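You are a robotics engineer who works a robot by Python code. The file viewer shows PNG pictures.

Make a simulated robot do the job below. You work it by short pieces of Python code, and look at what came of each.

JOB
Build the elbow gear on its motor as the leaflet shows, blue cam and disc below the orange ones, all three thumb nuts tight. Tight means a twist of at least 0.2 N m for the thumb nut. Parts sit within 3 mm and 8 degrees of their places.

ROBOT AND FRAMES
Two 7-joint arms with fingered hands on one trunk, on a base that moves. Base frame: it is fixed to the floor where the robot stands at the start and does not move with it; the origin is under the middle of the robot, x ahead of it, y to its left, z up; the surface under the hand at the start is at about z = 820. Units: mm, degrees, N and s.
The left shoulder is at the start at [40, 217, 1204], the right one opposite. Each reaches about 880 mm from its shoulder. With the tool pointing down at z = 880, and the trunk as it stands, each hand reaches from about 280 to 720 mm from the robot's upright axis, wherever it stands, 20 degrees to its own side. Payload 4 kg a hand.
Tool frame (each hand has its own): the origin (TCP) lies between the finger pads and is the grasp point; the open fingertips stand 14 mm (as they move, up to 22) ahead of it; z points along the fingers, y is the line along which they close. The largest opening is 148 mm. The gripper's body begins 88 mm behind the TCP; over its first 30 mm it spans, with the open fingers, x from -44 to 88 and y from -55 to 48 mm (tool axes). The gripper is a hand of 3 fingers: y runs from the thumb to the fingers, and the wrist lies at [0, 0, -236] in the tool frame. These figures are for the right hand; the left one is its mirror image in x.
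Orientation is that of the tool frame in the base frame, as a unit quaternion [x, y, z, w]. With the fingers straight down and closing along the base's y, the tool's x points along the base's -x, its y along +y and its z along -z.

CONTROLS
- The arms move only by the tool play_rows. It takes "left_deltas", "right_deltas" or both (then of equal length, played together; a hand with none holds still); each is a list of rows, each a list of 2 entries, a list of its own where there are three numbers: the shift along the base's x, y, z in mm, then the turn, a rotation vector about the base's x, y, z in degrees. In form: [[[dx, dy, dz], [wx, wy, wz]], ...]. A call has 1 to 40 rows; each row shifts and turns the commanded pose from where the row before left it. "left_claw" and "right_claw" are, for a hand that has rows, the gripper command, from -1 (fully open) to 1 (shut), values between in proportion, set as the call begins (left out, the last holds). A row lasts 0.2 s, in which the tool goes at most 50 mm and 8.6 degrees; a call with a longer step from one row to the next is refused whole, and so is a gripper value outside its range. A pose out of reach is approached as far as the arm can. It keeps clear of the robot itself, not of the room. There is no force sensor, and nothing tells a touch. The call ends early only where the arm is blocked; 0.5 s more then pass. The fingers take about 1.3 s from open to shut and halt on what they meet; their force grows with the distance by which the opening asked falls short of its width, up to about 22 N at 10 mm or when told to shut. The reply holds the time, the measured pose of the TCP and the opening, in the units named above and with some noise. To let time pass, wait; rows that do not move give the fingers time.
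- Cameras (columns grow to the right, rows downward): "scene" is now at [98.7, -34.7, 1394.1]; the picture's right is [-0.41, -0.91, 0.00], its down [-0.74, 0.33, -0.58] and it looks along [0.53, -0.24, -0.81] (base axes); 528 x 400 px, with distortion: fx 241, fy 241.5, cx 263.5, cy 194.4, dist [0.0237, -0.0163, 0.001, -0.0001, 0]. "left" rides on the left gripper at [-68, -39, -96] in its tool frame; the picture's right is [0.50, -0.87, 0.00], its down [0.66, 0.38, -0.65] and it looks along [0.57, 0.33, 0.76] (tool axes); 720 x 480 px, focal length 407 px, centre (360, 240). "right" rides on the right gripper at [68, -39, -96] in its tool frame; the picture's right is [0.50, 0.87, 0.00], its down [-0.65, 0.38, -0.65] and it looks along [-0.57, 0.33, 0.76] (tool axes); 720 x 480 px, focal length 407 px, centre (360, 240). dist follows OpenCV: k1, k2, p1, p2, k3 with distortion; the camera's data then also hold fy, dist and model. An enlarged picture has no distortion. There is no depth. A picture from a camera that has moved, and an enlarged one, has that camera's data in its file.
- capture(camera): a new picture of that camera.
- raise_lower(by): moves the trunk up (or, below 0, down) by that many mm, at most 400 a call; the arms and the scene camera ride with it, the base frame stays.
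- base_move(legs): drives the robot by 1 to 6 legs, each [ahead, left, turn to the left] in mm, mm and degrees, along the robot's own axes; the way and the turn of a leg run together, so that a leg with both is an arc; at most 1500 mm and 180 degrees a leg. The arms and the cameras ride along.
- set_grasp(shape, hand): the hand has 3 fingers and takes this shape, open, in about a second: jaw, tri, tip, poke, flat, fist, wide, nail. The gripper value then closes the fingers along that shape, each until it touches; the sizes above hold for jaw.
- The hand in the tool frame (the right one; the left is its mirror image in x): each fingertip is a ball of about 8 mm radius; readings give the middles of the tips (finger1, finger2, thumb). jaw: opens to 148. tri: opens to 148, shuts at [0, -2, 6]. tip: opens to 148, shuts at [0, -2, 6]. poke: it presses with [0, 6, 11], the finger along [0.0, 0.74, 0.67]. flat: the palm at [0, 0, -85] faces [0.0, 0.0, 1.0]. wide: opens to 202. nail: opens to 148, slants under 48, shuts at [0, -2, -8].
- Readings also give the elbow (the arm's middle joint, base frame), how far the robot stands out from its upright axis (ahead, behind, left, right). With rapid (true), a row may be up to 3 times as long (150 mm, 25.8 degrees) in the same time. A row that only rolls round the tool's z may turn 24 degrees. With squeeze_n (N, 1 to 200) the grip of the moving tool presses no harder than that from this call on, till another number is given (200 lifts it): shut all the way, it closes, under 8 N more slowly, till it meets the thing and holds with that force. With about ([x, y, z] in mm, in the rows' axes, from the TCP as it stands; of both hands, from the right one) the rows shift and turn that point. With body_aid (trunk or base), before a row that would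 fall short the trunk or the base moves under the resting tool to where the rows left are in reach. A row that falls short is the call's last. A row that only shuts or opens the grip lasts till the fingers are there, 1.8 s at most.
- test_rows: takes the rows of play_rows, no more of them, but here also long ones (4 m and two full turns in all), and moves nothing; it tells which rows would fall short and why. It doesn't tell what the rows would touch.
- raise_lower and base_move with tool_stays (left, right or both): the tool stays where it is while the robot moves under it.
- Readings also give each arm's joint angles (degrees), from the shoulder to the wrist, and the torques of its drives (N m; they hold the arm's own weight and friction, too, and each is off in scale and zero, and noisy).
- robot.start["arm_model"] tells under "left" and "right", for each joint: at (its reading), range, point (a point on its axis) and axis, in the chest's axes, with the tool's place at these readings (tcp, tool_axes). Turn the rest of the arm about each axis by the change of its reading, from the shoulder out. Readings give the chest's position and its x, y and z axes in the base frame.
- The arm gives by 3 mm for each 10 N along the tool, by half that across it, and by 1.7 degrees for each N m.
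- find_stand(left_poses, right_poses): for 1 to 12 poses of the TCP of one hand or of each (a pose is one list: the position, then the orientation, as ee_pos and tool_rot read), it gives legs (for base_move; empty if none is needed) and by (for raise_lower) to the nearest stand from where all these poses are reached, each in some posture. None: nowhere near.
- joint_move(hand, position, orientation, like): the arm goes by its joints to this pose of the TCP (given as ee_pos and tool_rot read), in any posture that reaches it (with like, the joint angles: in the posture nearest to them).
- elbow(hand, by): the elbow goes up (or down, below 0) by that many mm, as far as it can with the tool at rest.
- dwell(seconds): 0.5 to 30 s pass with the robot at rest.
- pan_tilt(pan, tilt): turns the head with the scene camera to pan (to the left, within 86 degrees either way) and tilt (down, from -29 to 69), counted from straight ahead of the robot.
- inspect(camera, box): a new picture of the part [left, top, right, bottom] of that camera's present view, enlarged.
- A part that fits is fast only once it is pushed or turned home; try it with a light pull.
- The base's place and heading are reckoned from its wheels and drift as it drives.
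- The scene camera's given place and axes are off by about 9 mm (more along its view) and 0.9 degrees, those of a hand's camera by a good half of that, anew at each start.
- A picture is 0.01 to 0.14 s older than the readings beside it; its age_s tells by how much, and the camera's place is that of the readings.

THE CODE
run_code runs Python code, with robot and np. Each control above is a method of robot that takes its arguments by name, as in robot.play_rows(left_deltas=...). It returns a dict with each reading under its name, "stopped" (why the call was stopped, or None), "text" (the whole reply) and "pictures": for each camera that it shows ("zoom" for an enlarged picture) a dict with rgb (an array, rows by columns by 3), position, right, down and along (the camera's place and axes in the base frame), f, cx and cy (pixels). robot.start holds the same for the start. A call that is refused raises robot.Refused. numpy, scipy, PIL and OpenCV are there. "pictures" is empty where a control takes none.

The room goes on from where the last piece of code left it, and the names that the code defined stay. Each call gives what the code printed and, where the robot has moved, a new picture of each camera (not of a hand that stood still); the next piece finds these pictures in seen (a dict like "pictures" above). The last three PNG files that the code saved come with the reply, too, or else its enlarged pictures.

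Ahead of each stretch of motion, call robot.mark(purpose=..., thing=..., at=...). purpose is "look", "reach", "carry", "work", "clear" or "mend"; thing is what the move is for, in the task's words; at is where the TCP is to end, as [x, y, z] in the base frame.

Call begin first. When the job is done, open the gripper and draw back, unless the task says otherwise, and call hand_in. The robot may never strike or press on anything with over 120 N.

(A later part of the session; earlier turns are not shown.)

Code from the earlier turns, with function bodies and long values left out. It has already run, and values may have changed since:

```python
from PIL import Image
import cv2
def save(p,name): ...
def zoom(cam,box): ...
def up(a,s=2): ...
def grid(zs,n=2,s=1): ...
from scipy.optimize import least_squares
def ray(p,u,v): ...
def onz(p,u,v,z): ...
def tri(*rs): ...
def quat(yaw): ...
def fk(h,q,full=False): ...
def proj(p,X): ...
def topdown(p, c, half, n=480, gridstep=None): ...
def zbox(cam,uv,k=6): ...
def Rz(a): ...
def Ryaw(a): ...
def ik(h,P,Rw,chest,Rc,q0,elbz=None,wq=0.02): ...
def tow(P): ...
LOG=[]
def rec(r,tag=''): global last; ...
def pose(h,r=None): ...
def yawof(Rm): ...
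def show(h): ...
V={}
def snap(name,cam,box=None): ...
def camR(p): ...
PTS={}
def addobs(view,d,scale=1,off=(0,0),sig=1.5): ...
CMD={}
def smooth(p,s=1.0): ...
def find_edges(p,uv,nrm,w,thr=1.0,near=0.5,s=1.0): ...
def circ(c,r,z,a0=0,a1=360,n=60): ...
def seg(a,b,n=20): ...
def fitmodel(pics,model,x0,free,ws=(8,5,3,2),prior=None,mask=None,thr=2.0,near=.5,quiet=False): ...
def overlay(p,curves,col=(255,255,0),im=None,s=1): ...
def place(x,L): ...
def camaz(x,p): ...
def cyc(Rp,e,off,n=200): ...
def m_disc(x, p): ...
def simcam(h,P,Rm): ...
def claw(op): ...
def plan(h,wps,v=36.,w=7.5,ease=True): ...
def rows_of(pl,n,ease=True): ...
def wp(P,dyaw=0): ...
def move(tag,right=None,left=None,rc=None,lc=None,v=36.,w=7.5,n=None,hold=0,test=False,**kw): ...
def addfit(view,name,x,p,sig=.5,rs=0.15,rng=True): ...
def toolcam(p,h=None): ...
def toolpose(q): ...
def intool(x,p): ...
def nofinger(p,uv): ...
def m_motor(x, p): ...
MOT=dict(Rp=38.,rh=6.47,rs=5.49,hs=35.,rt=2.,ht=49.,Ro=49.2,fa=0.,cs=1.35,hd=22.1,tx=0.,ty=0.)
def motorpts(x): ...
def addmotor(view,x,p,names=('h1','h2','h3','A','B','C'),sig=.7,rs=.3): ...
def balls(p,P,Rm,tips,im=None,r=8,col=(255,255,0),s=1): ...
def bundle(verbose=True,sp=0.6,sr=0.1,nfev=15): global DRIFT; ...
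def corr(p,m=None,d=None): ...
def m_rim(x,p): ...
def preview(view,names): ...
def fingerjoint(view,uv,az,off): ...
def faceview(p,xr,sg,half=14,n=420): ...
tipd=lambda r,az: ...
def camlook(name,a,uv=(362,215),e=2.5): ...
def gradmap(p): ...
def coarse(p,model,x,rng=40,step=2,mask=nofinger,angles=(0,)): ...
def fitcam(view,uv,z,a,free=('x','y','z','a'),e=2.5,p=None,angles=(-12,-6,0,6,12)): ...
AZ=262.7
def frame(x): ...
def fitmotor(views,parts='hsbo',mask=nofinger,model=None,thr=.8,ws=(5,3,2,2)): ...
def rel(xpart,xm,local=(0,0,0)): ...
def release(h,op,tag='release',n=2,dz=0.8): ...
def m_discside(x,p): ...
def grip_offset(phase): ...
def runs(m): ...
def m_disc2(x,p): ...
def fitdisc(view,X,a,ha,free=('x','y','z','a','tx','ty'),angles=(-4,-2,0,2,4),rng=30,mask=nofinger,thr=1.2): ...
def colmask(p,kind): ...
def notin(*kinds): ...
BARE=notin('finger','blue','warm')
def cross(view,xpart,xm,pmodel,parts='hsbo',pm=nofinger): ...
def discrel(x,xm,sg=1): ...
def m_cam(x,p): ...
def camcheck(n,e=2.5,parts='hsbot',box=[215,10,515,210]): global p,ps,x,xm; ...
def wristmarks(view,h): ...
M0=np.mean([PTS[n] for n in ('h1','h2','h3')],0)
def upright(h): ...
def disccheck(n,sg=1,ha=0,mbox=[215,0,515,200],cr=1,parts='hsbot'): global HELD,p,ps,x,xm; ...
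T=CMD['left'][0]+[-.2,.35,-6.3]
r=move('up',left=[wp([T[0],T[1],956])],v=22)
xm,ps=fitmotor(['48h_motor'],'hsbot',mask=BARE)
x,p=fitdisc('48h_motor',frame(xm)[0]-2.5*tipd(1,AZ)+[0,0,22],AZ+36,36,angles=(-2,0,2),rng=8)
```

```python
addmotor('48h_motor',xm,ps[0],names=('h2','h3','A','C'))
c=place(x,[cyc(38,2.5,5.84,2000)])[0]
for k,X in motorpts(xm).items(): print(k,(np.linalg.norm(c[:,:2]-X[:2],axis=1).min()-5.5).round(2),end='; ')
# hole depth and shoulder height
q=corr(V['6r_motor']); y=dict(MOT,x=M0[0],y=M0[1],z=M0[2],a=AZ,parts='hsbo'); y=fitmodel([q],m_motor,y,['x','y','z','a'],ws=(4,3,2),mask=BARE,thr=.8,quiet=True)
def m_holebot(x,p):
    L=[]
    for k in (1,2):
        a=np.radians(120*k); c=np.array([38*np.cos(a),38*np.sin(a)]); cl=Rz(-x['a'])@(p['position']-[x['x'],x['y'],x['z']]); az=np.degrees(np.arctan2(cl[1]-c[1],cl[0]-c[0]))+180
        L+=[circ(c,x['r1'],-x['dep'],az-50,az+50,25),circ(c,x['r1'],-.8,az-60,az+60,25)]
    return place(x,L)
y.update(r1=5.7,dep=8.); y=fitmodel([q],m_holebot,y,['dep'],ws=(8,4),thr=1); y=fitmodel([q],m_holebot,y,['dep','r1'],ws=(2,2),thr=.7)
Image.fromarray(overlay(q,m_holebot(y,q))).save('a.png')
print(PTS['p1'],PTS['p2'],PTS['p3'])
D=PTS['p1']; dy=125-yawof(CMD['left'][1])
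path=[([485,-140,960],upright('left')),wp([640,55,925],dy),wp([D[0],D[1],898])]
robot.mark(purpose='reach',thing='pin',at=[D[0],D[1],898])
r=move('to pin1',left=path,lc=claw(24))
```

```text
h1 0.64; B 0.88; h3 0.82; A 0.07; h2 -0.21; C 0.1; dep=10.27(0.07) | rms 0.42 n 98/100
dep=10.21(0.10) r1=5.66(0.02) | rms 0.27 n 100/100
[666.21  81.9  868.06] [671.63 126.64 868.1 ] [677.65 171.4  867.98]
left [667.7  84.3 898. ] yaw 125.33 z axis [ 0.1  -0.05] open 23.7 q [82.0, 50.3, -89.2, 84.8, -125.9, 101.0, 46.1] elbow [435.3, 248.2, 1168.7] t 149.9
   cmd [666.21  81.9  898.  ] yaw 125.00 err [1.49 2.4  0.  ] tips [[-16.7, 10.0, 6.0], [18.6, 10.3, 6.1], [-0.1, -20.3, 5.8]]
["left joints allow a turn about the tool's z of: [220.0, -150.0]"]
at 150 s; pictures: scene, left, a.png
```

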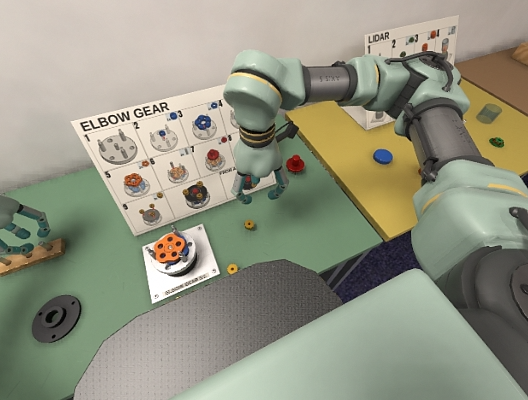

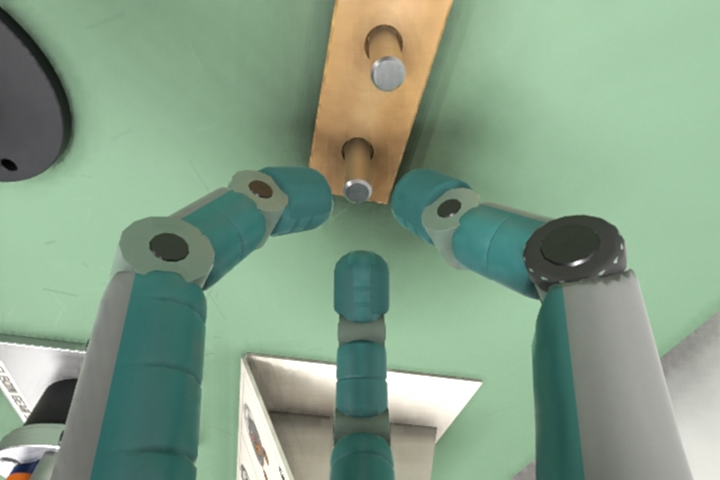

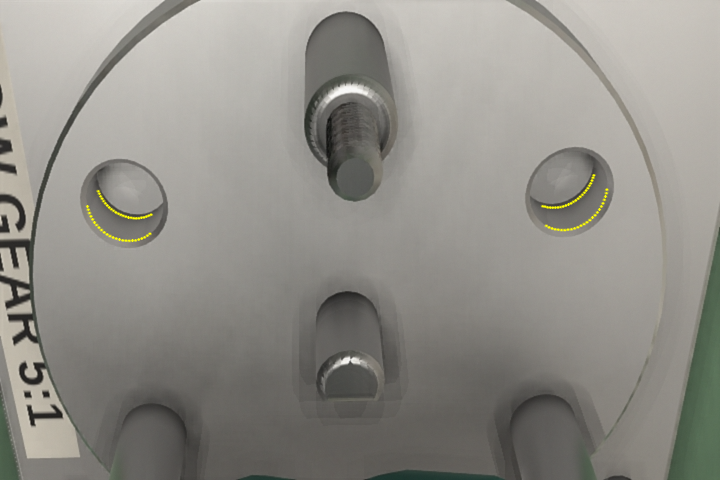

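```python
PIN=dict(R=5.5,c=.8,L=43.,tx=0.,ty=0.,a=0.,vis=25.,bot=0)
def m_pin(x,p):
    Pp,Rp=frame(x); cl=Rp.T@(p['position']-Pp); az=np.degrees(np.arctan2(cl[1],cl[0])); dd=np.hypot(cl[0],cl[1]); R_=x['R']; c=x['c']; L=[]
    if x.get('top',1): L+=[circ((0,0),R_-c,0,n=50),circ((0,0),R_,-c,az-105,az+105,36)]
    for sg in (-1,1):
        b=np.radians(az+sg*np.degrees(np.arccos(R_/dd))); q=R_*np.array([np.cos(b),np.sin(b)]); L.append(seg([*q,-x.get('v0',2)],[*q,-x['vis']],30))
    if x['bot']: L.append(circ((0,0),R_,-x['L']+c,az-70,az+70,30))
    return place(x,L)
snap('49l_pin','left',[285,115,435,215]); snap('49l_pin2','left',[310,10,460,110]); ims=[]
for v,n in (('49l_pin','p1'),('49l_pin2','p2')):
    p=corr(V[v]); x=dict(PIN,**dict(zip('xyz',PTS[n]))); x=coarse(p,m_pin,x)
    x=fitmodel([p],m_pin,x,['x','y','R','c'],ws=(5,3,2),mask=nofinger); x.update(R=5.5,c=.8)
    x=fitmodel([p],m_pin,x,['x','y','z','c','tx','ty'],ws=(4,3,2),mask=nofinger,prior=dict(tx=(0,1),ty=(0,1))); print(intool(x,p)); ims.append(overlay(p,m_pin(x,p)))
    if n=='p1': x1,p1=x,p
Image.fromarray(grid(ims)).save('a.png')
```

```text
x=666.31(0.01) y=82.63(0.02) R=5.53(0.01) c=1.03(0.01) | rms 0.21 n 145/146
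x=666.28(0.02) y=83.05(0.14) z=868.67(0.22) c=1.03(0.02) tx=0.20(0.35) ty=0.06(0.07) | rms 0.19 n 147/146
[ 0.86  1.8  30.66]
x=671.89(0.01) y=127.51(0.01) R=5.52(0.01) c=1.01(0.01) | rms 0.28 n 135/146
x=671.87(0.02) y=127.61(0.07) z=868.37(0.23) c=1.00(0.01) tx=0.26(0.31) ty=0.15(0.11) | rms 0.25 n 136/146
[-32.25 -28.54  30.9 ]
at 150 s; pictures: a.png
```

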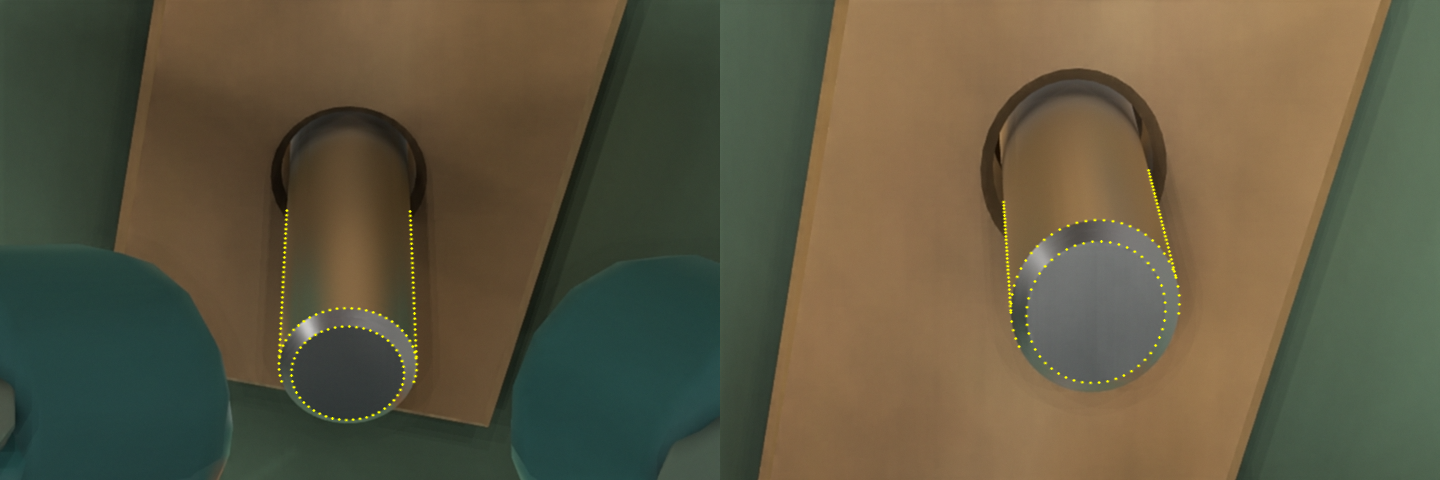

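```python
PIN['c']=1.0
def pinlook(name,X,free=('x','y','z','tx','ty'),box=[285,150,435,290],**kw):
    snap(name,'left',box); p=corr(V[name]); x=dict(PIN,**dict(zip('xyz',X))); x.update(kw); x=coarse(p,m_pin,x,rng=24)
    x=fitmodel([p],m_pin,x,['x','y'],ws=(5,3),mask=nofinger,quiet=True)
    x=fitmodel([p],m_pin,x,list(free),ws=(4,3,2),mask=nofinger,prior=dict(tx=(0,2),ty=(0,2))); print('in tool',intool(x,p)); return x,p
Pt,Rt=toolpose(p1); d=Rt@(intool(x1,p1)-[0,0,.3]); d[:2]*=.7; T=CMD['left'][0]+d; print(d)
robot.mark(purpose='reach',thing='pin',at=list(T))
r=move('down pin1',left=[wp(T+[0,0,16]),wp(T)],v=9)
x,p=pinlook('50l_pin',PTS['p1']+[0,.8,.4])
Image.fromarray(overlay(p,m_pin(x,p))).save('a.png')
```

```text
[ -0.67  -1.26 -30.36]
left [664.9  83.6 871.2] yaw 125.33 z axis [-0.05 -0.1 ] open 23.7 q [78.5, 49.8, -88.8, 84.3, -126.4, 97.8, 47.7] elbow [437.4, 244.4, 1154.3] t 151.2
   cmd [665.55  80.64 867.64] yaw 125.00 err [-0.65  2.96  3.56] tips [[-16.7, 10.0, 6.0], [18.6, 10.3, 6.1], [-0.1, -20.3, 5.8]]
["left joints allow a turn about the tool's z of: [220.0, -140.0]"]
x=667.22(0.02) y=82.11(0.16) z=868.96(0.19) tx=0.23(0.37) ty=0.16(0.09) | rms 0.25 n 141/146
in tool [ 0.57 -2.15  2.21]
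at 151 s; pictures: scene, left, a.png
```

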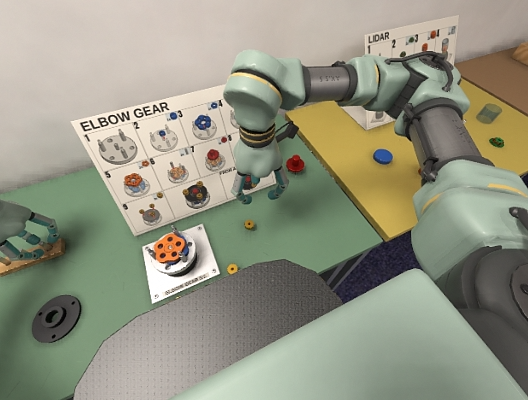

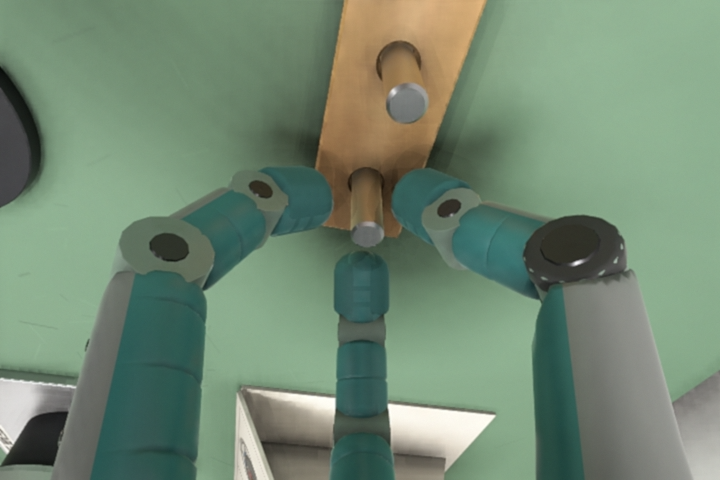

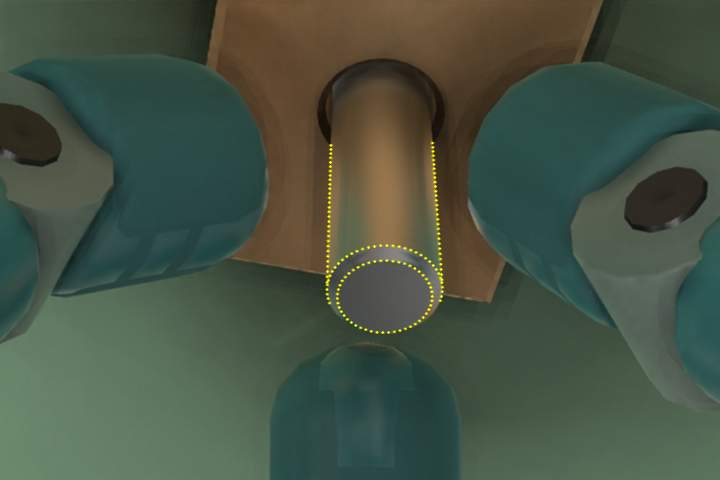

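```python
Pt,Rt=toolpose(p); d=Rt@(intool(x,p)-[0,0,.3]); d[:2]*=.5; print(d)
r=move('grip pin1',left=[wp(CMD['left'][0]+d)],n=1,hold=9,lc=1,squeeze_n=4)
x,p=pinlook('51l_pin',frame(x)[0])
Image.fromarray(overlay(p,m_pin(x,p))).save('a.png')
```

```text
[ 1.04  0.39 -1.92]
left [664.7  84.1 868.2] yaw 125.33 z axis [-0.26 -0.25] open 8.2 q [78.3, 49.7, -88.8, 83.8, -126.3, 97.5, 47.5] elbow [435.6, 243.0, 1151.5] t 153.3
   cmd [666.59  81.03 865.72] yaw 125.00 err [-1.89  3.07  2.48] tips [[-10.5, 5.2, 6.0], [10.0, 6.4, 6.0], [-1.0, -11.9, 4.9]]
["left joints allow a turn about the tool's z of: [220.0, -140.0]"]
x=666.86(0.05) y=83.90(0.47) z=869.60(0.56) tx=0.75(1.26) ty=0.52(0.74) | rms 0.31 n 46/146
in tool [ 0.72 -0.67 -0.16]
at 153 s; pictures: scene, left, a.png
```

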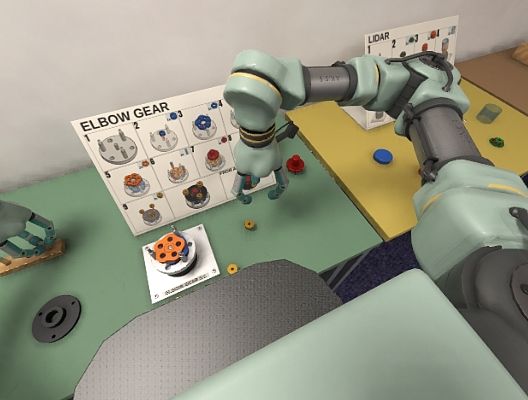

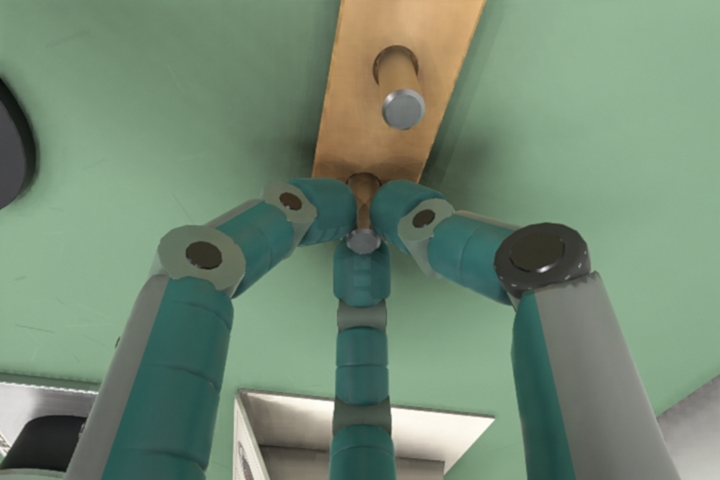

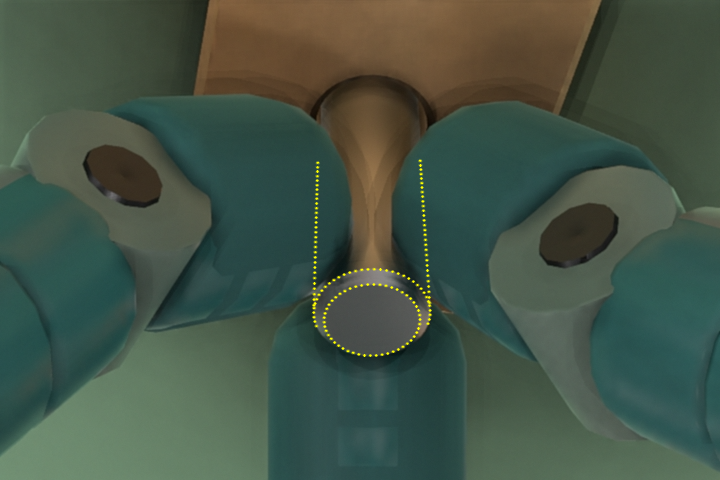

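```python
robot.mark(purpose='carry',thing='pin',at=list(motorpts(xm)['h2']+[0,0,70]))
r=move('lift pin1',left=[wp(CMD['left'][0]+[0,0,32])],v=8)
snap('52l_pin','left',[285,125,435,275]); snap('52s','scene',zbox('scene',(35,250)))
Image.fromarray(grid([V['52l_pin'],V['52s']])).save('a.png')
```

```text
left [667.5  82.3 898.8] yaw 125.33 z axis [-0.21 -0.15] open 8.2 q [82.0, 50.3, -89.1, 85.3, -126.0, 101.3, 46.5] elbow [439.0, 244.2, 1170.1] t 154.8
   cmd [666.59  81.03 897.72] yaw 125.00 err [0.91 1.27 1.08] tips [[-10.5, 5.2, 6.0], [10.0, 6.4, 6.0], [-1.0, -11.9, 4.9]]
["left joints allow a turn about the tool's z of: [220.0, -150.0]"]
at 155 s; pictures: scene, left, a.png
```

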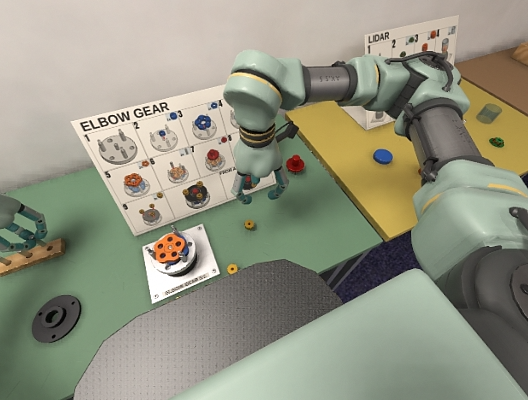

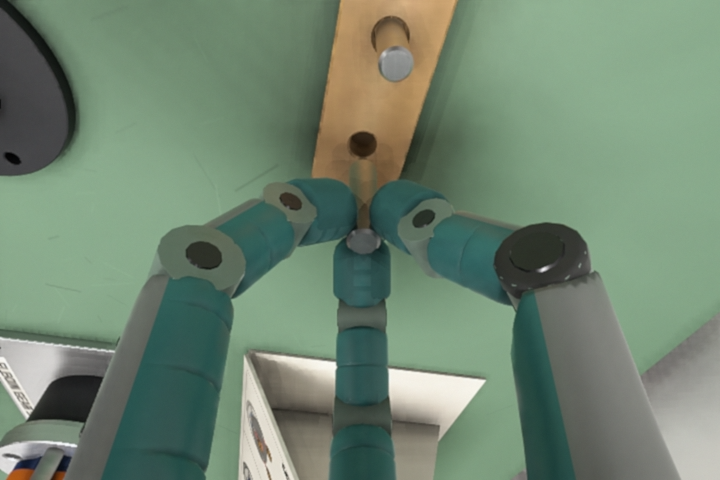

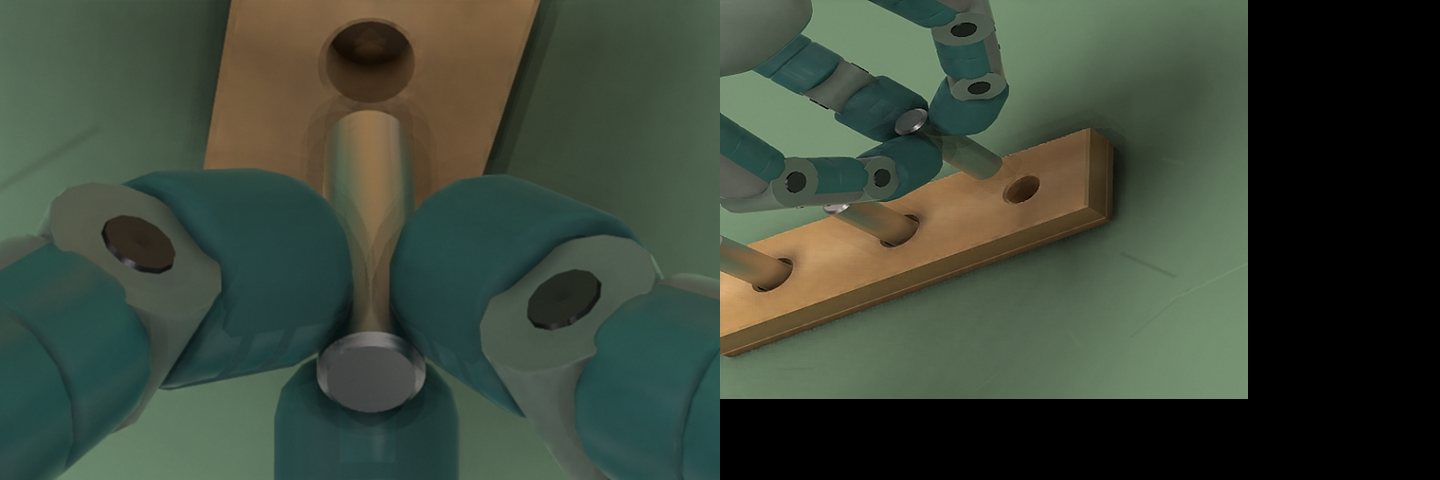

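```python
H1=intool(x,p); p=corr(V['52l_pin']); Pt,Rt=toolpose(p); X=Pt+Rt@H1
x=dict(PIN,**dict(zip('xyz',X)),bot=1,v0=25,vis=40,L=44.,tx=.3,ty=.5)
x=fitmodel([p],m_pin,x,['x','y','L','ty'],ws=(10,6,3),mask=nofinger,thr=1)
x=fitmodel([p],m_pin,x,['x','y','z','L','ty','tx'],ws=(3,2),mask=nofinger,thr=1,prior=dict(tx=(.3,.5),ty=(0,2))); print(intool(x,p))
s=corr(V['52s']); y=dict(x,v0=14); y=coarse(s,m_pin,y,rng=8,step=1); y=fitmodel([s],m_pin,y,['x','y','L','tx'],ws=(3,2),thr=.8,mask=None)
Image.fromarray(grid([overlay(p,m_pin(x,p)),overlay(s,m_pin(y,s),s=3)[200:680,300:1020]])).save('a.png')
```

```text
x=665.53(0.03) y=83.00(0.03) L=44.70(0.08) ty=0.21(0.05) | rms 0.34 n 98/176
x=665.50(0.05) y=83.27(0.38) z=900.56(0.48) L=44.43(0.49) ty=0.24(0.07) tx=0.41(0.43) | rms 0.27 n 99/176
[ 0.54 -0.76 -0.49]
x=665.84(0.08) y=81.17(0.06) L=43.55(0.15) tx=0.86(0.17) | rms 0.31 n 160/176
at 155 s; pictures: a.png
```

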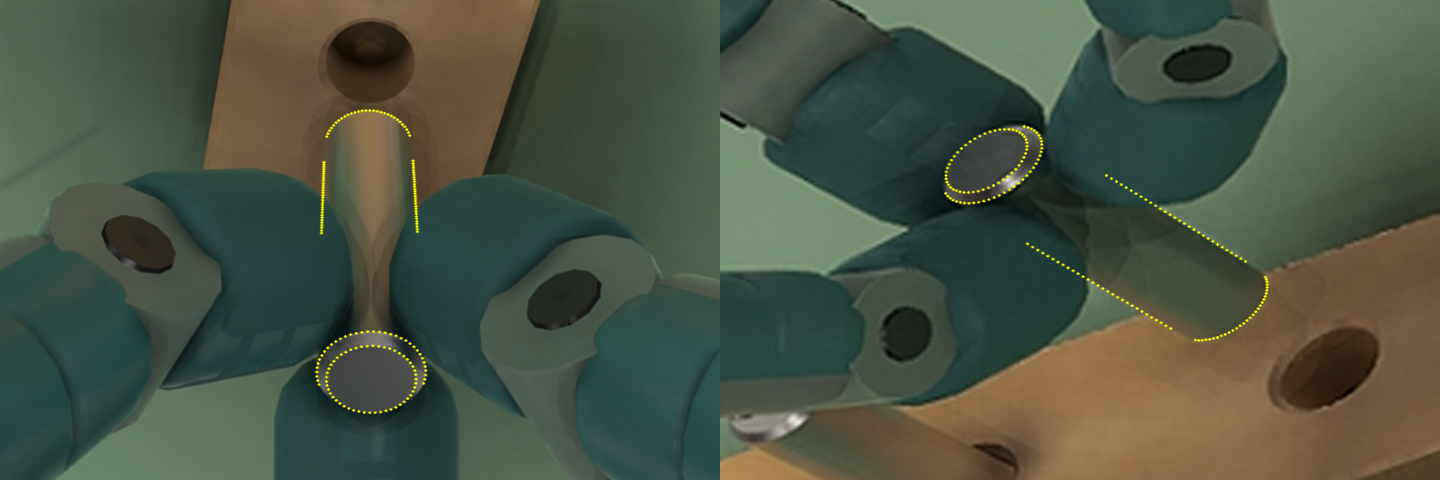

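```python
PIN['L']=44.
HELD=intool(x,p); MP=motorpts(dict(x=M0[0],y=M0[1],z=M0[2],a=AZ)); HAZ={'h1':AZ,'h3':AZ+120-360,'h2':AZ-120}
hole='h2'; ya=HAZ[hole]+30; out=tipd(1,HAZ[hole])
tgt=MP[hole]+3.2*out+[0,0,5+44]-Ryaw(ya)@HELD-[0,1.5,1]; print(tgt)
P=CMD['left'][0]; dy=ya-yawof(CMD['left'][1])
path=[wp([640,55,930],dy*.1),wp([470,-60,965],dy*.75),wp([tgt[0]-2,tgt[1]+25,963],dy*.15),wp([tgt[0],tgt[1],955]),wp(tgt)]
move('t',left=path+[wp(tgt-[0,0,12])],test=True)
robot.mark(purpose='carry',thing='pin',at=list(tgt))
r=move('carry pin1',left=path,v=27)
snap('53left','left'); snap('53o','right',[200,275,380,425]); snap('53s','scene',zbox('scene',(165,255)))
Image.fromarray(grid([V['53o'],V['53s']])).save('a.png')
```

```text
[ 438.67 -158.3   929.09]
13 every row is in reach
left fingertips at the last pose, as now bent (base frame): [[427.0, -161.0, 913.0], [447.0, -164.0, 913.0], [439.0, -145.0, 914.0]]
left [ 438.9 -156.   928.9] yaw 173.12 z axis [-0.14 -0.34] open 7.2 q [74.5, 26.5, -79.7, 130.3, -143.5, 126.2, 147.4] elbow [496.6, 113.0, 1118.0] t 159.2
   cmd [ 438.67 -158.3   929.09] yaw 172.70 err [ 0.23  2.3  -0.19] tips [[-10.5, 5.2, 6.0], [11.6, 4.7, 5.8], [0.1, -12.0, 6.0]]
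["left joints allow a turn about the tool's z of: [350.0, -40.0]"]
at 159 s; pictures: scene, left, a.png
```

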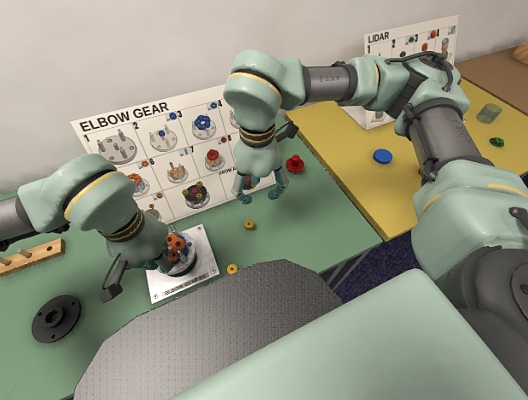

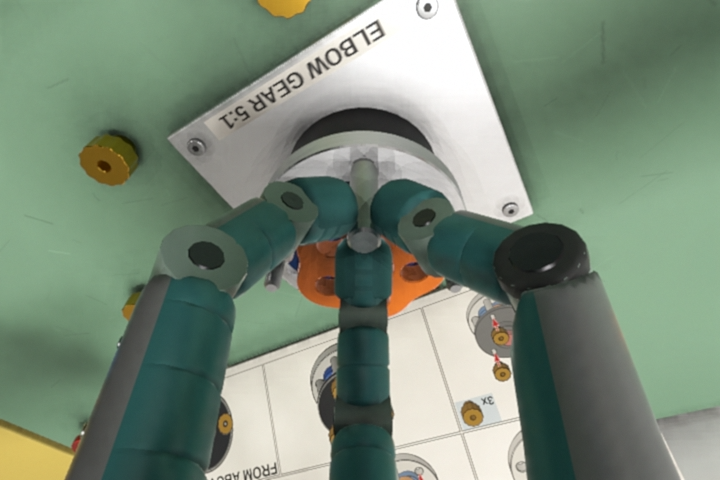

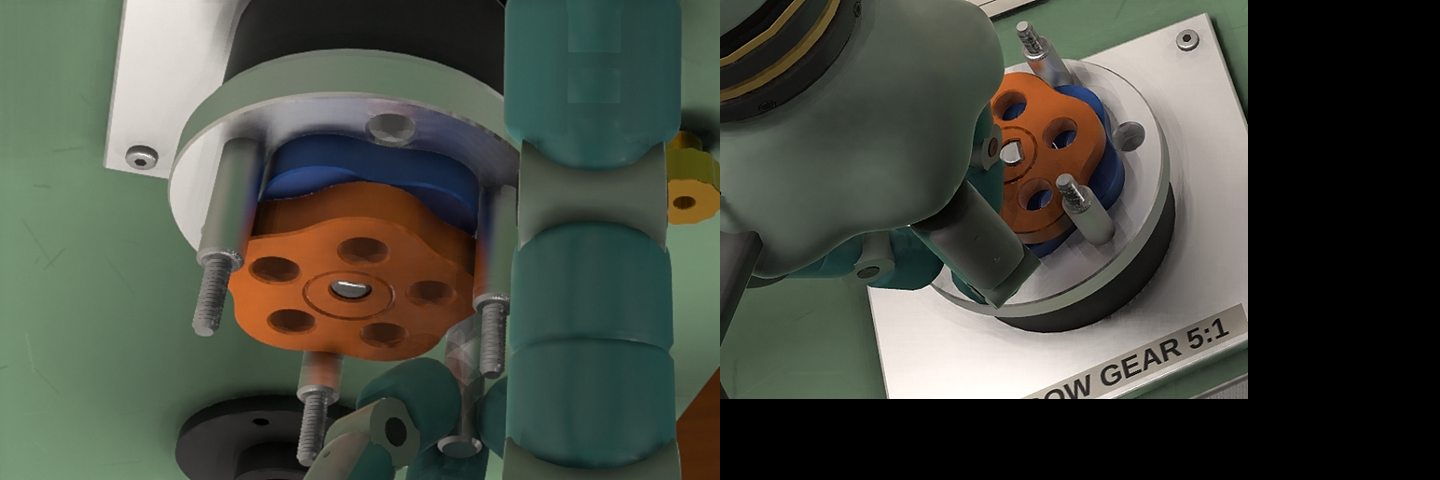

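```python
MOT.update(sx=68.,sy=63.,sz=-51.,sr=3.7,hx=2.3,th=11.)
_m_motor0=m_motor
def m_motor(x,p):
    parts=x.get('parts','hsb'); L=_m_motor0(x,p); az=camaz(x,p); E=[]
    if 'r' in parts: E+=[circ((0,0),50,-.8,az-70,az+70,70),circ((0,0),50,-x['th']+.8,az-45,az+45,50)]
    if 'n' in parts: E+=[circ((0,0),x['Ro'],0,az-80,az+80,80)]
    if 'x' in parts:
        for a in (-1,1):
            for b in (-1,1): E.append(circ((a*x['sx'],b*x['sy']),x['hx'],x['sz'],n=36))
    return L+place(x,E)
for v in ('30r_motor','25r_motor','7r_plate','3l_plate'):
    q=corr(V[v]); y=dict(MOT,x=M0[0],y=M0[1],z=M0[2],a=AZ,parts='hsbo'); y=coarse(q,m_motor,y,rng=12,step=1); y=fitmodel([q],m_motor,y,['x','y','z','a'],ws=(4,3,2),mask=BARE,thr=.8,quiet=True)
    if v!='7r_plate': y['parts']='r'; y=fitmodel([q],m_motor,y,['th'],ws=(6,3,2),mask=BARE,thr=.8)
    if v!='25r_motor': y['parts']='x'; y=fitmodel([q],m_motor,y,['hx','sx','sy'],ws=(3,2,2),mask=BARE,thr=2)
snap('53l_s1','left',zbox('left',(427,10))); snap('53l_s2','left',zbox('left',(505,205))); snap('53l_s3','left',zbox('left',(200,148))); snap('53l_rim','left',[265,115,475,255])
snap('53l_pin','left',[290,145,440,265])
y=dict(MOT,x=M0[0],y=M0[1],z=M0[2],a=AZ,parts='rnx')
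Image.fromarray(grid([overlay(corr(V[v]),m_motor(y,corr(V[v]))) for v in ('53l_s1','53l_s2','53l_s3','53l_rim')]+[V['53l_pin']])).save('a.png')
```

```text
th=12.47(0.27) | rms 0.26 n 85/120
hx=1.71(0.04) sx=68.08(0.06) sy=63.03(0.06) | rms 0.20 n 72/144
th=12.64(0.15) | rms 0.29 n 110/120
hx=1.74(0.03) sx=68.19(0.05) sy=63.06(0.04) | rms 0.26 n 72/144
th=12.85(0.05) | rms 0.36 n 117/120
hx=1.72(0.04) sx=67.98(0.06) sy=62.98(0.05) | rms 0.25 n 99/144
at 159 s; pictures: a.png
```

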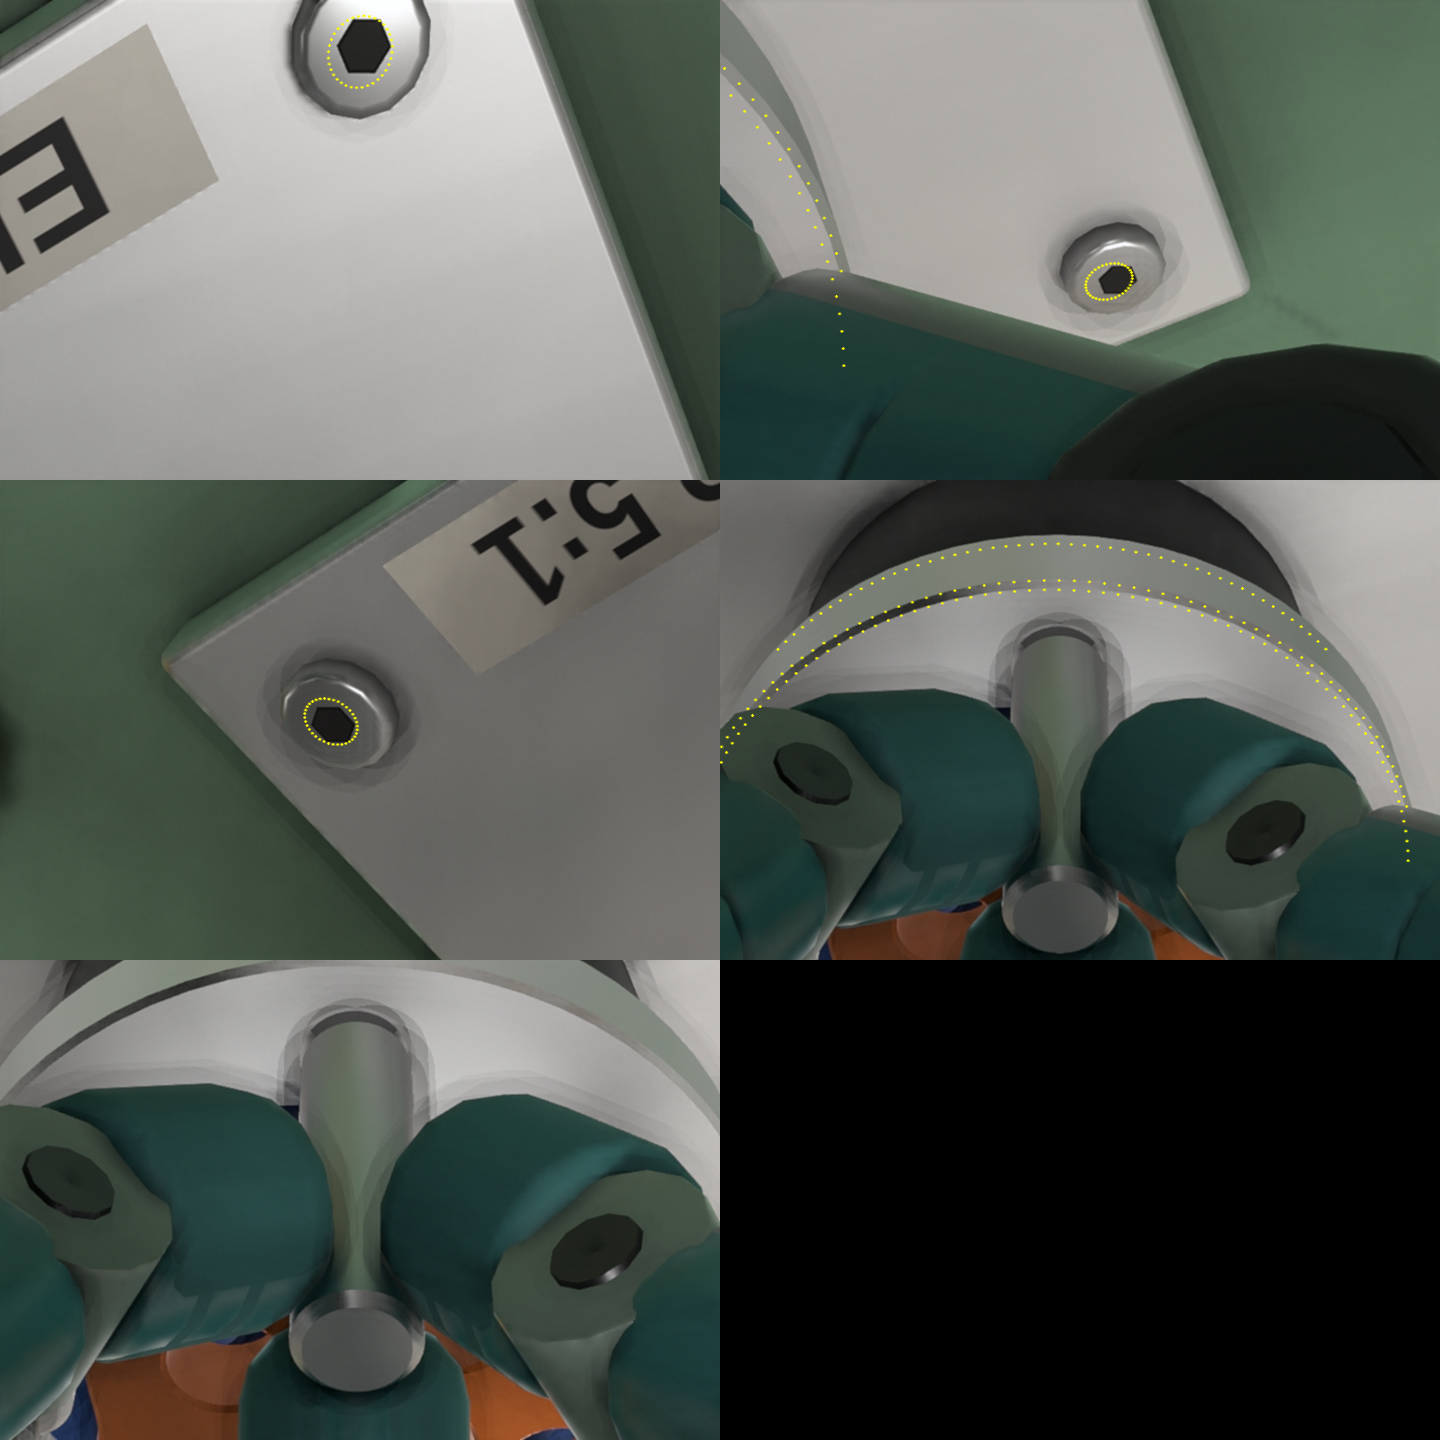

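```python
MOT.update(hx=1.72,th=12.9,sz=-51.1)
def motorfit2(n,cam,mainbox,parts='rnx',mask=None,show=None):
    mask=mask or BARE
    snap(n+'_full',cam); q=corr(V[n+'_full']); y=dict(MOT,x=M0[0],y=M0[1],z=M0[2],a=AZ,parts=parts); snap(n+'_main',cam,mainbox); vs=[n+'_main']
    for k,c in enumerate(place(y,[np.array([[a*68,b*63,-51.1]]) for a in (-1,1) for b in (-1,1)])):
        uv=proj(q,c)[0]
        if 6<uv[0]<714 and 5<uv[1]<474 and nofinger(q,uv[None])[0]: snap(n+'_s%d'%k,cam,zbox(cam,uv)); vs.append(n+'_s%d'%k)
    ps=[corr(V[v]) for v in vs]
    def mod(x,p): return m_motor(x,p) if p is ps[0] else m_motor(dict(x,parts='x'),p)
    # start from the screws' dark sockets
    good=[ps[0]]; rays=[]
    for p in ps[1:]:
        cs=place(y,[np.array([[a*68,b*63,-51.1]]) for a in (-1,1) for b in (-1,1)]); uv=np.array([proj(p,c)[0] for c in cs]); i=np.argmin(np.hypot(uv[:,0]-360,uv[:,1]-240)); u,v=uv[i]
        g=cv2.GaussianBlur(p['rgb'].astype(np.float32).mean(2),(0,0),1); rr=1.72*p['f']/np.linalg.norm(cs[i][0]-p['position'])
        dog=cv2.GaussianBlur(g,(0,0),rr*.5)/(cv2.GaussianBlur(g,(0,0),rr*1.5)+5); yy,xx=np.mgrid[:480,:720]; dog[np.hypot(xx-u,yy-v)>45]=9; j=np.unravel_index(dog.argmin(),dog.shape)
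        if dog[j]<.55: good.append(p); rays.append((p,np.array([j[1],j[0]]),i))
    if len(rays)>=2:
        def f(v):
            z=dict(y,x=v[0],y=v[1],z=v[2]); cs=place(z,[np.array([[a*68,b*63,-51.1]]) for a in (-1,1) for b in (-1,1)])
            return np.r_[np.concatenate([(proj(p,cs[i])[0]-uv)/3 for p,uv,i in rays]),(v-M0)/1.5]
        v=least_squares(f,M0).x; y.update(zip('xyz',v))
    else: y=coarse(ps[0],m_motor,y,rng=20,step=1)
    ps=good; pr=dict(tx=(0,.12),ty=(0,.12),a=(AZ,.15))
    y=fitmodel(ps,mod,y,['x','y','z'],ws=(5,4),mask=mask,thr=1,quiet=True)
    y=fitmodel(ps,mod,y,['x','y','z','a','tx','ty'],ws=(3,2,2),mask=mask,thr=1,prior=pr); print('screws',len(rays))
    return y,ps
def pincheck(n,hole,mainbox=[265,115,475,255]):
    global xm,ps,x,p,HELD,PT
    xm,ps=motorfit2(n,'left',mainbox)
    snap(n+'_pin','left',[290,145,440,265]); p=corr(V[n+'_pin']); Pt,Rt=toolpose(p)
    tl=Rt@PT; x=dict(PIN,**dict(zip('xyz',Pt+Rt@HELD)),bot=1,v0=25,vis=41,tx=np.degrees(tl[1]),ty=-np.degrees(tl[0]))
    x0=coarse(p,lambda x,p:m_pin(x,p)[:2],x,rng=14,step=1); x0=fitmodel([p],lambda x,p:m_pin(x,p)[:2],x0,['x','y','z'],ws=(4,3,2),mask=nofinger,thr=1.5,quiet=True,prior=dict(z=(x['z'],.3)))
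    best=None
    for dx in np.arange(-4,4.1,.5):
        for dy in np.arange(-4,4.1,.5):
            y=dict(x0,tx=x['tx']+dx,ty=x['ty']+dy); cs=[proj(p,c) for c in m_pin(y,p)[2:]]; tg=np.vstack([np.gradient(u,axis=0) for u in cs]); uv=np.vstack(cs); tg/=np.linalg.norm(tg,axis=1)[:,None]
            gx,gy=gradmap(p); u=np.clip(np.round(uv[:,0]).astype(int),0,719); v=np.clip(np.round(uv[:,1]).astype(int),0,479)
            s=(np.minimum(np.linalg.norm(gx[v,u]*tg[:,1:]-gy[v,u]*tg[:,:1],axis=1),4)*nofinger(p,uv)).sum()-1.5*(dx*dx+dy*dy)
            if best is None or s>best[0]: best=(s,y)
    x=fitmodel([p],m_pin,best[1],['x','y','z','tx','ty'],ws=(3,2,2),mask=nofinger,thr=1,prior=dict(z=(x['z'],.3)))
    HELD=intool(x,p); PT=Rt.T@(-frame(x)[1][:,2]); d,a,t=rel(x,xm,(0,0,-44)); d[:2]-=38*tipd(1,HAZ[hole])[:2]; dt=rel(x,xm)[0]; dt[:2]-=38*tipd(1,HAZ[hole])[:2]
    print('held',HELD,'| bottom off',d,'top off',dt,'tilt',t,'radial',round(d@tipd(1,HAZ[hole]),2))
    Image.fromarray(grid([overlay(ps[0],m_motor(xm,ps[0])+place(xm,[circ(38*tipd(1,HAZ[hole]-AZ),6.47,0)])),overlay(p,m_pin(x,p))])).save('a.png'); return d,t
PT=np.array([0,0,1.])
d,t=pincheck('53','h2')
```

```text
x=471.97(0.02) y=-180.40(0.02) z=882.18(0.05) a=262.87(0.01) tx=-0.08(0.02) ty=-0.12(0.02) | rms 0.44 n 276/776
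screws 3
x=439.01(0.15) y=-155.43(0.11) z=931.48(0.23) tx=0.80(0.08) ty=0.94(0.08) | rms 0.51 n 111/176
held [ 0.24 -1.2  -0.46] | bottom off [-3.37  2.65  5.42] top off [-2.56  1.97 49.41] tilt [0.89 1.06] radial 4.29
at 159 s; pictures: a.png
```

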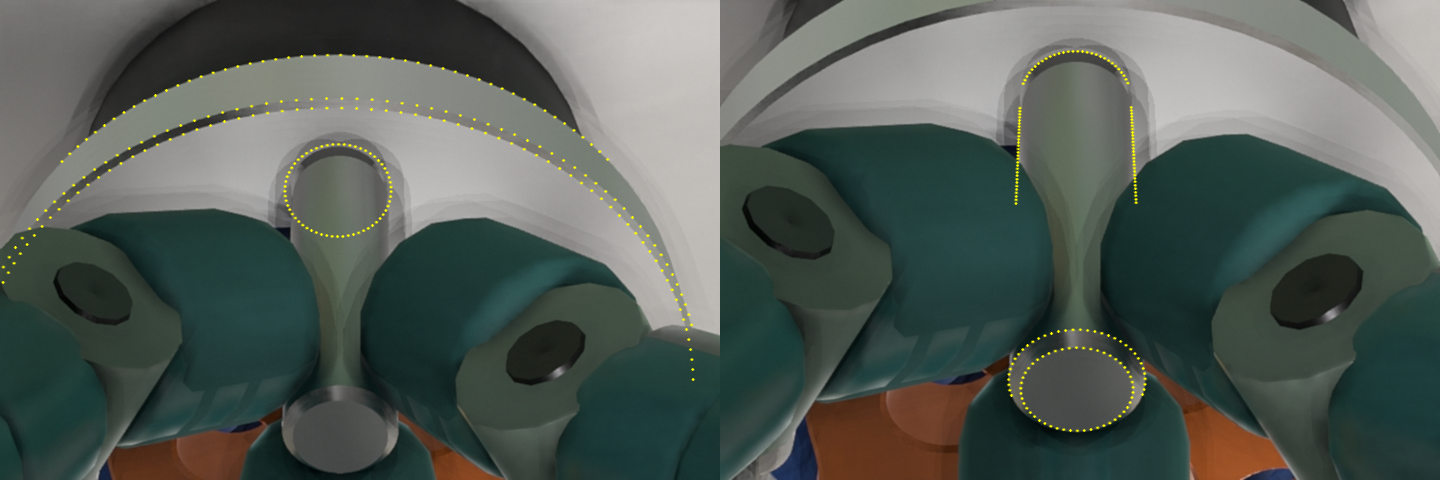

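```python
PT=np.array([0,0,1.])
T=CMD['left'][0]+[2.35,-1.8,-3.6]
robot.mark(purpose='carry',thing='pin',at=list(T+[0,0,-7]))
r=move('adjust',left=[wp(T+[0,0,1.5]),wp(T)],n=3)
d,t=pincheck('54','h2')
```

```text
left [ 440.1 -158.4  928.5] yaw 173.12 z axis [-0.14 -0.34] open 7.7 q [74.2, 26.3, -80.0, 129.9, -143.8, 125.9, 147.3] elbow [494.4, 112.0, 1118.0] t 160.3
   cmd [ 441.02 -160.1   925.49] yaw 172.70 err [-0.92  1.7   3.01] tips [[-10.5, 5.2, 6.0], [9.5, 6.1, 5.9], [0.1, -12.0, 6.0]]
["left joints allow a turn about the tool's z of: [350.0, -40.0]"]
x=472.02(0.03) y=-181.61(0.02) z=881.38(0.05) a=262.76(0.02) tx=-0.13(0.02) ty=-0.07(0.02) | rms 0.41 n 243/632
screws 2
x=440.08(0.18) y=-158.54(0.13) z=927.79(0.27) tx=1.94(0.08) ty=0.71(0.10) | rms 0.56 n 110/176
held [ 0.16 -0.72 -0.36] | bottom off [-2.22  1.56  2.54] top off [-1.63 -0.03 46.5 ] tilt [2.07 0.78] radial 2.72
at 160 s; pictures: scene, a.png
```

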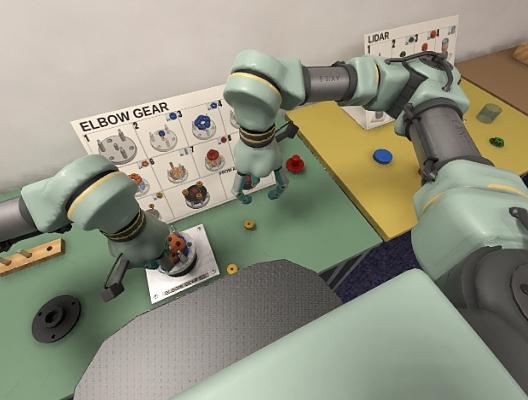

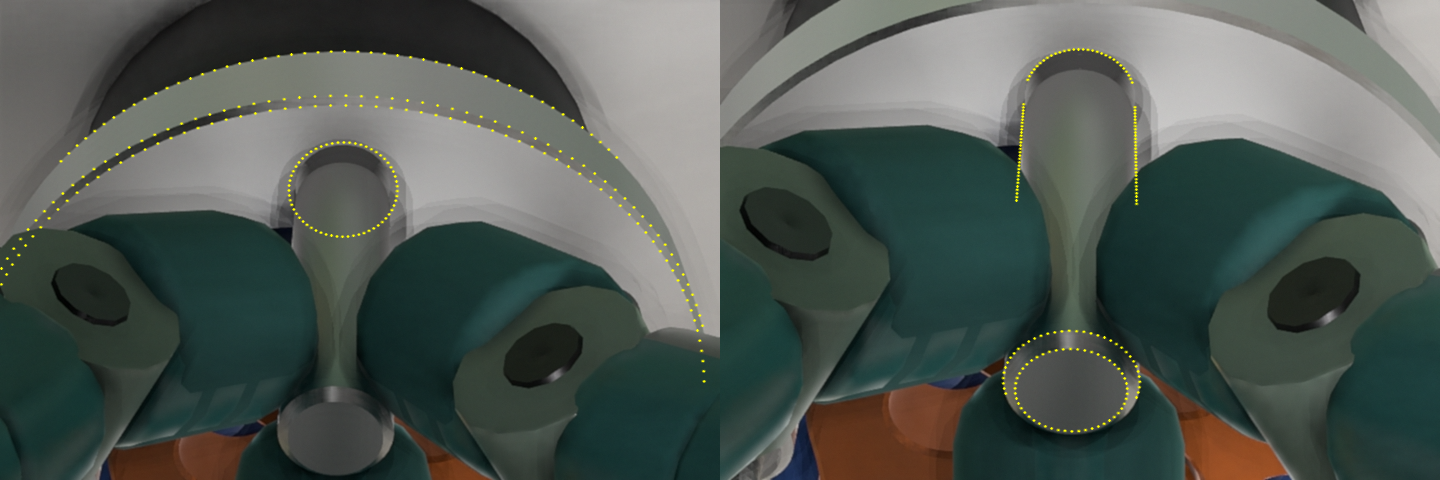

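```python
from scipy.spatial import cKDTree
def pinfit(n,hole):
    global x,p,HELD,PT
    p=corr(V[n+'_pin']); Pt,Rt=toolpose(p); tree=cKDTree(proj(p,place(xm,[circ(38*tipd(1,HAZ[hole]-AZ),6.47,0,n=600)])[0]))
    def mk(p,uv): return nofinger(p,uv)&(tree.query(uv)[0]>4)
    tl=Rt@PT; x=dict(PIN,**dict(zip('xyz',Pt+Rt@HELD)),bot=1,v0=25,vis=41,tx=np.degrees(tl[1]),ty=-np.degrees(tl[0]))
    x0=coarse(p,lambda x,p:m_pin(x,p)[:2],x,rng=14,step=1); x0=fitmodel([p],lambda x,p:m_pin(x,p)[:2],x0,['x','y','z'],ws=(4,3,2),mask=nofinger,thr=1.5,quiet=True,prior=dict(z=(x['z'],.3)))
    best=None; gx,gy=gradmap(p)
    for dx in np.arange(-4,4.1,.25):
        for dy in np.arange(-4,4.1,.25):
            y=dict(x0,tx=x['tx']+dx,ty=x['ty']+dy); cs=[proj(p,c) for c in m_pin(y,p)[2:]]; tg=np.vstack([np.gradient(u,axis=0) for u in cs]); uv=np.vstack(cs); tg/=np.linalg.norm(tg,axis=1)[:,None]
            u=np.clip(np.round(uv[:,0]).astype(int),0,719); v=np.clip(np.round(uv[:,1]).astype(int),0,479)
            s=(np.minimum(np.linalg.norm(gx[v,u]*tg[:,1:]-gy[v,u]*tg[:,:1],axis=1),4)*mk(p,uv)).sum()-1.5*(dx*dx+dy*dy)
            if best is None or s>best[0]: best=(s,y)
    x=fitmodel([p],m_pin,best[1],['x','y','z','tx','ty'],ws=(3,2,2),mask=mk,thr=1,prior=dict(z=(x['z'],.3)))
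    HELD=intool(x,p); PT=Rt.T@(-frame(x)[1][:,2]); d,a,t=rel(x,xm,(0,0,-44)); d[:2]-=38*tipd(1,HAZ[hole])[:2]; dt=rel(x,xm)[0]; dt[:2]-=38*tipd(1,HAZ[hole])[:2]
    print('held',HELD,'| bottom off',d,'top off',dt,'tilt',t,'radial',round(d@tipd(1,HAZ[hole]),2))
    Image.fromarray(grid([overlay(ps[0],m_motor(xm,ps[0])+place(xm,[circ(38*tipd(1,HAZ[hole]-AZ),6.47,0)])),overlay(p,m_pin(x,p))])).save('a.png'); return d,t,dt
def pincheck(n,hole,mainbox=[265,115,475,255]):
    global xm,ps
    xm,ps=motorfit2(n,'left',mainbox); snap(n+'_pin','left',[290,145,440,265]); return pinfit(n,hole)
PT=np.array([0,0,1.]); d,t,dt=pinfit('54','h2')
```

```text
x=440.13(0.18) y=-158.56(0.13) z=927.71(0.27) tx=1.99(0.09) ty=0.90(0.13) | rms 0.54 n 82/176
held [ 0.21 -0.71 -0.29] | bottom off [-2.32  1.58  2.46] top off [-1.57 -0.05 46.42] tilt [2.12 0.97] radial 2.8
at 160 s; pictures: a.png
```

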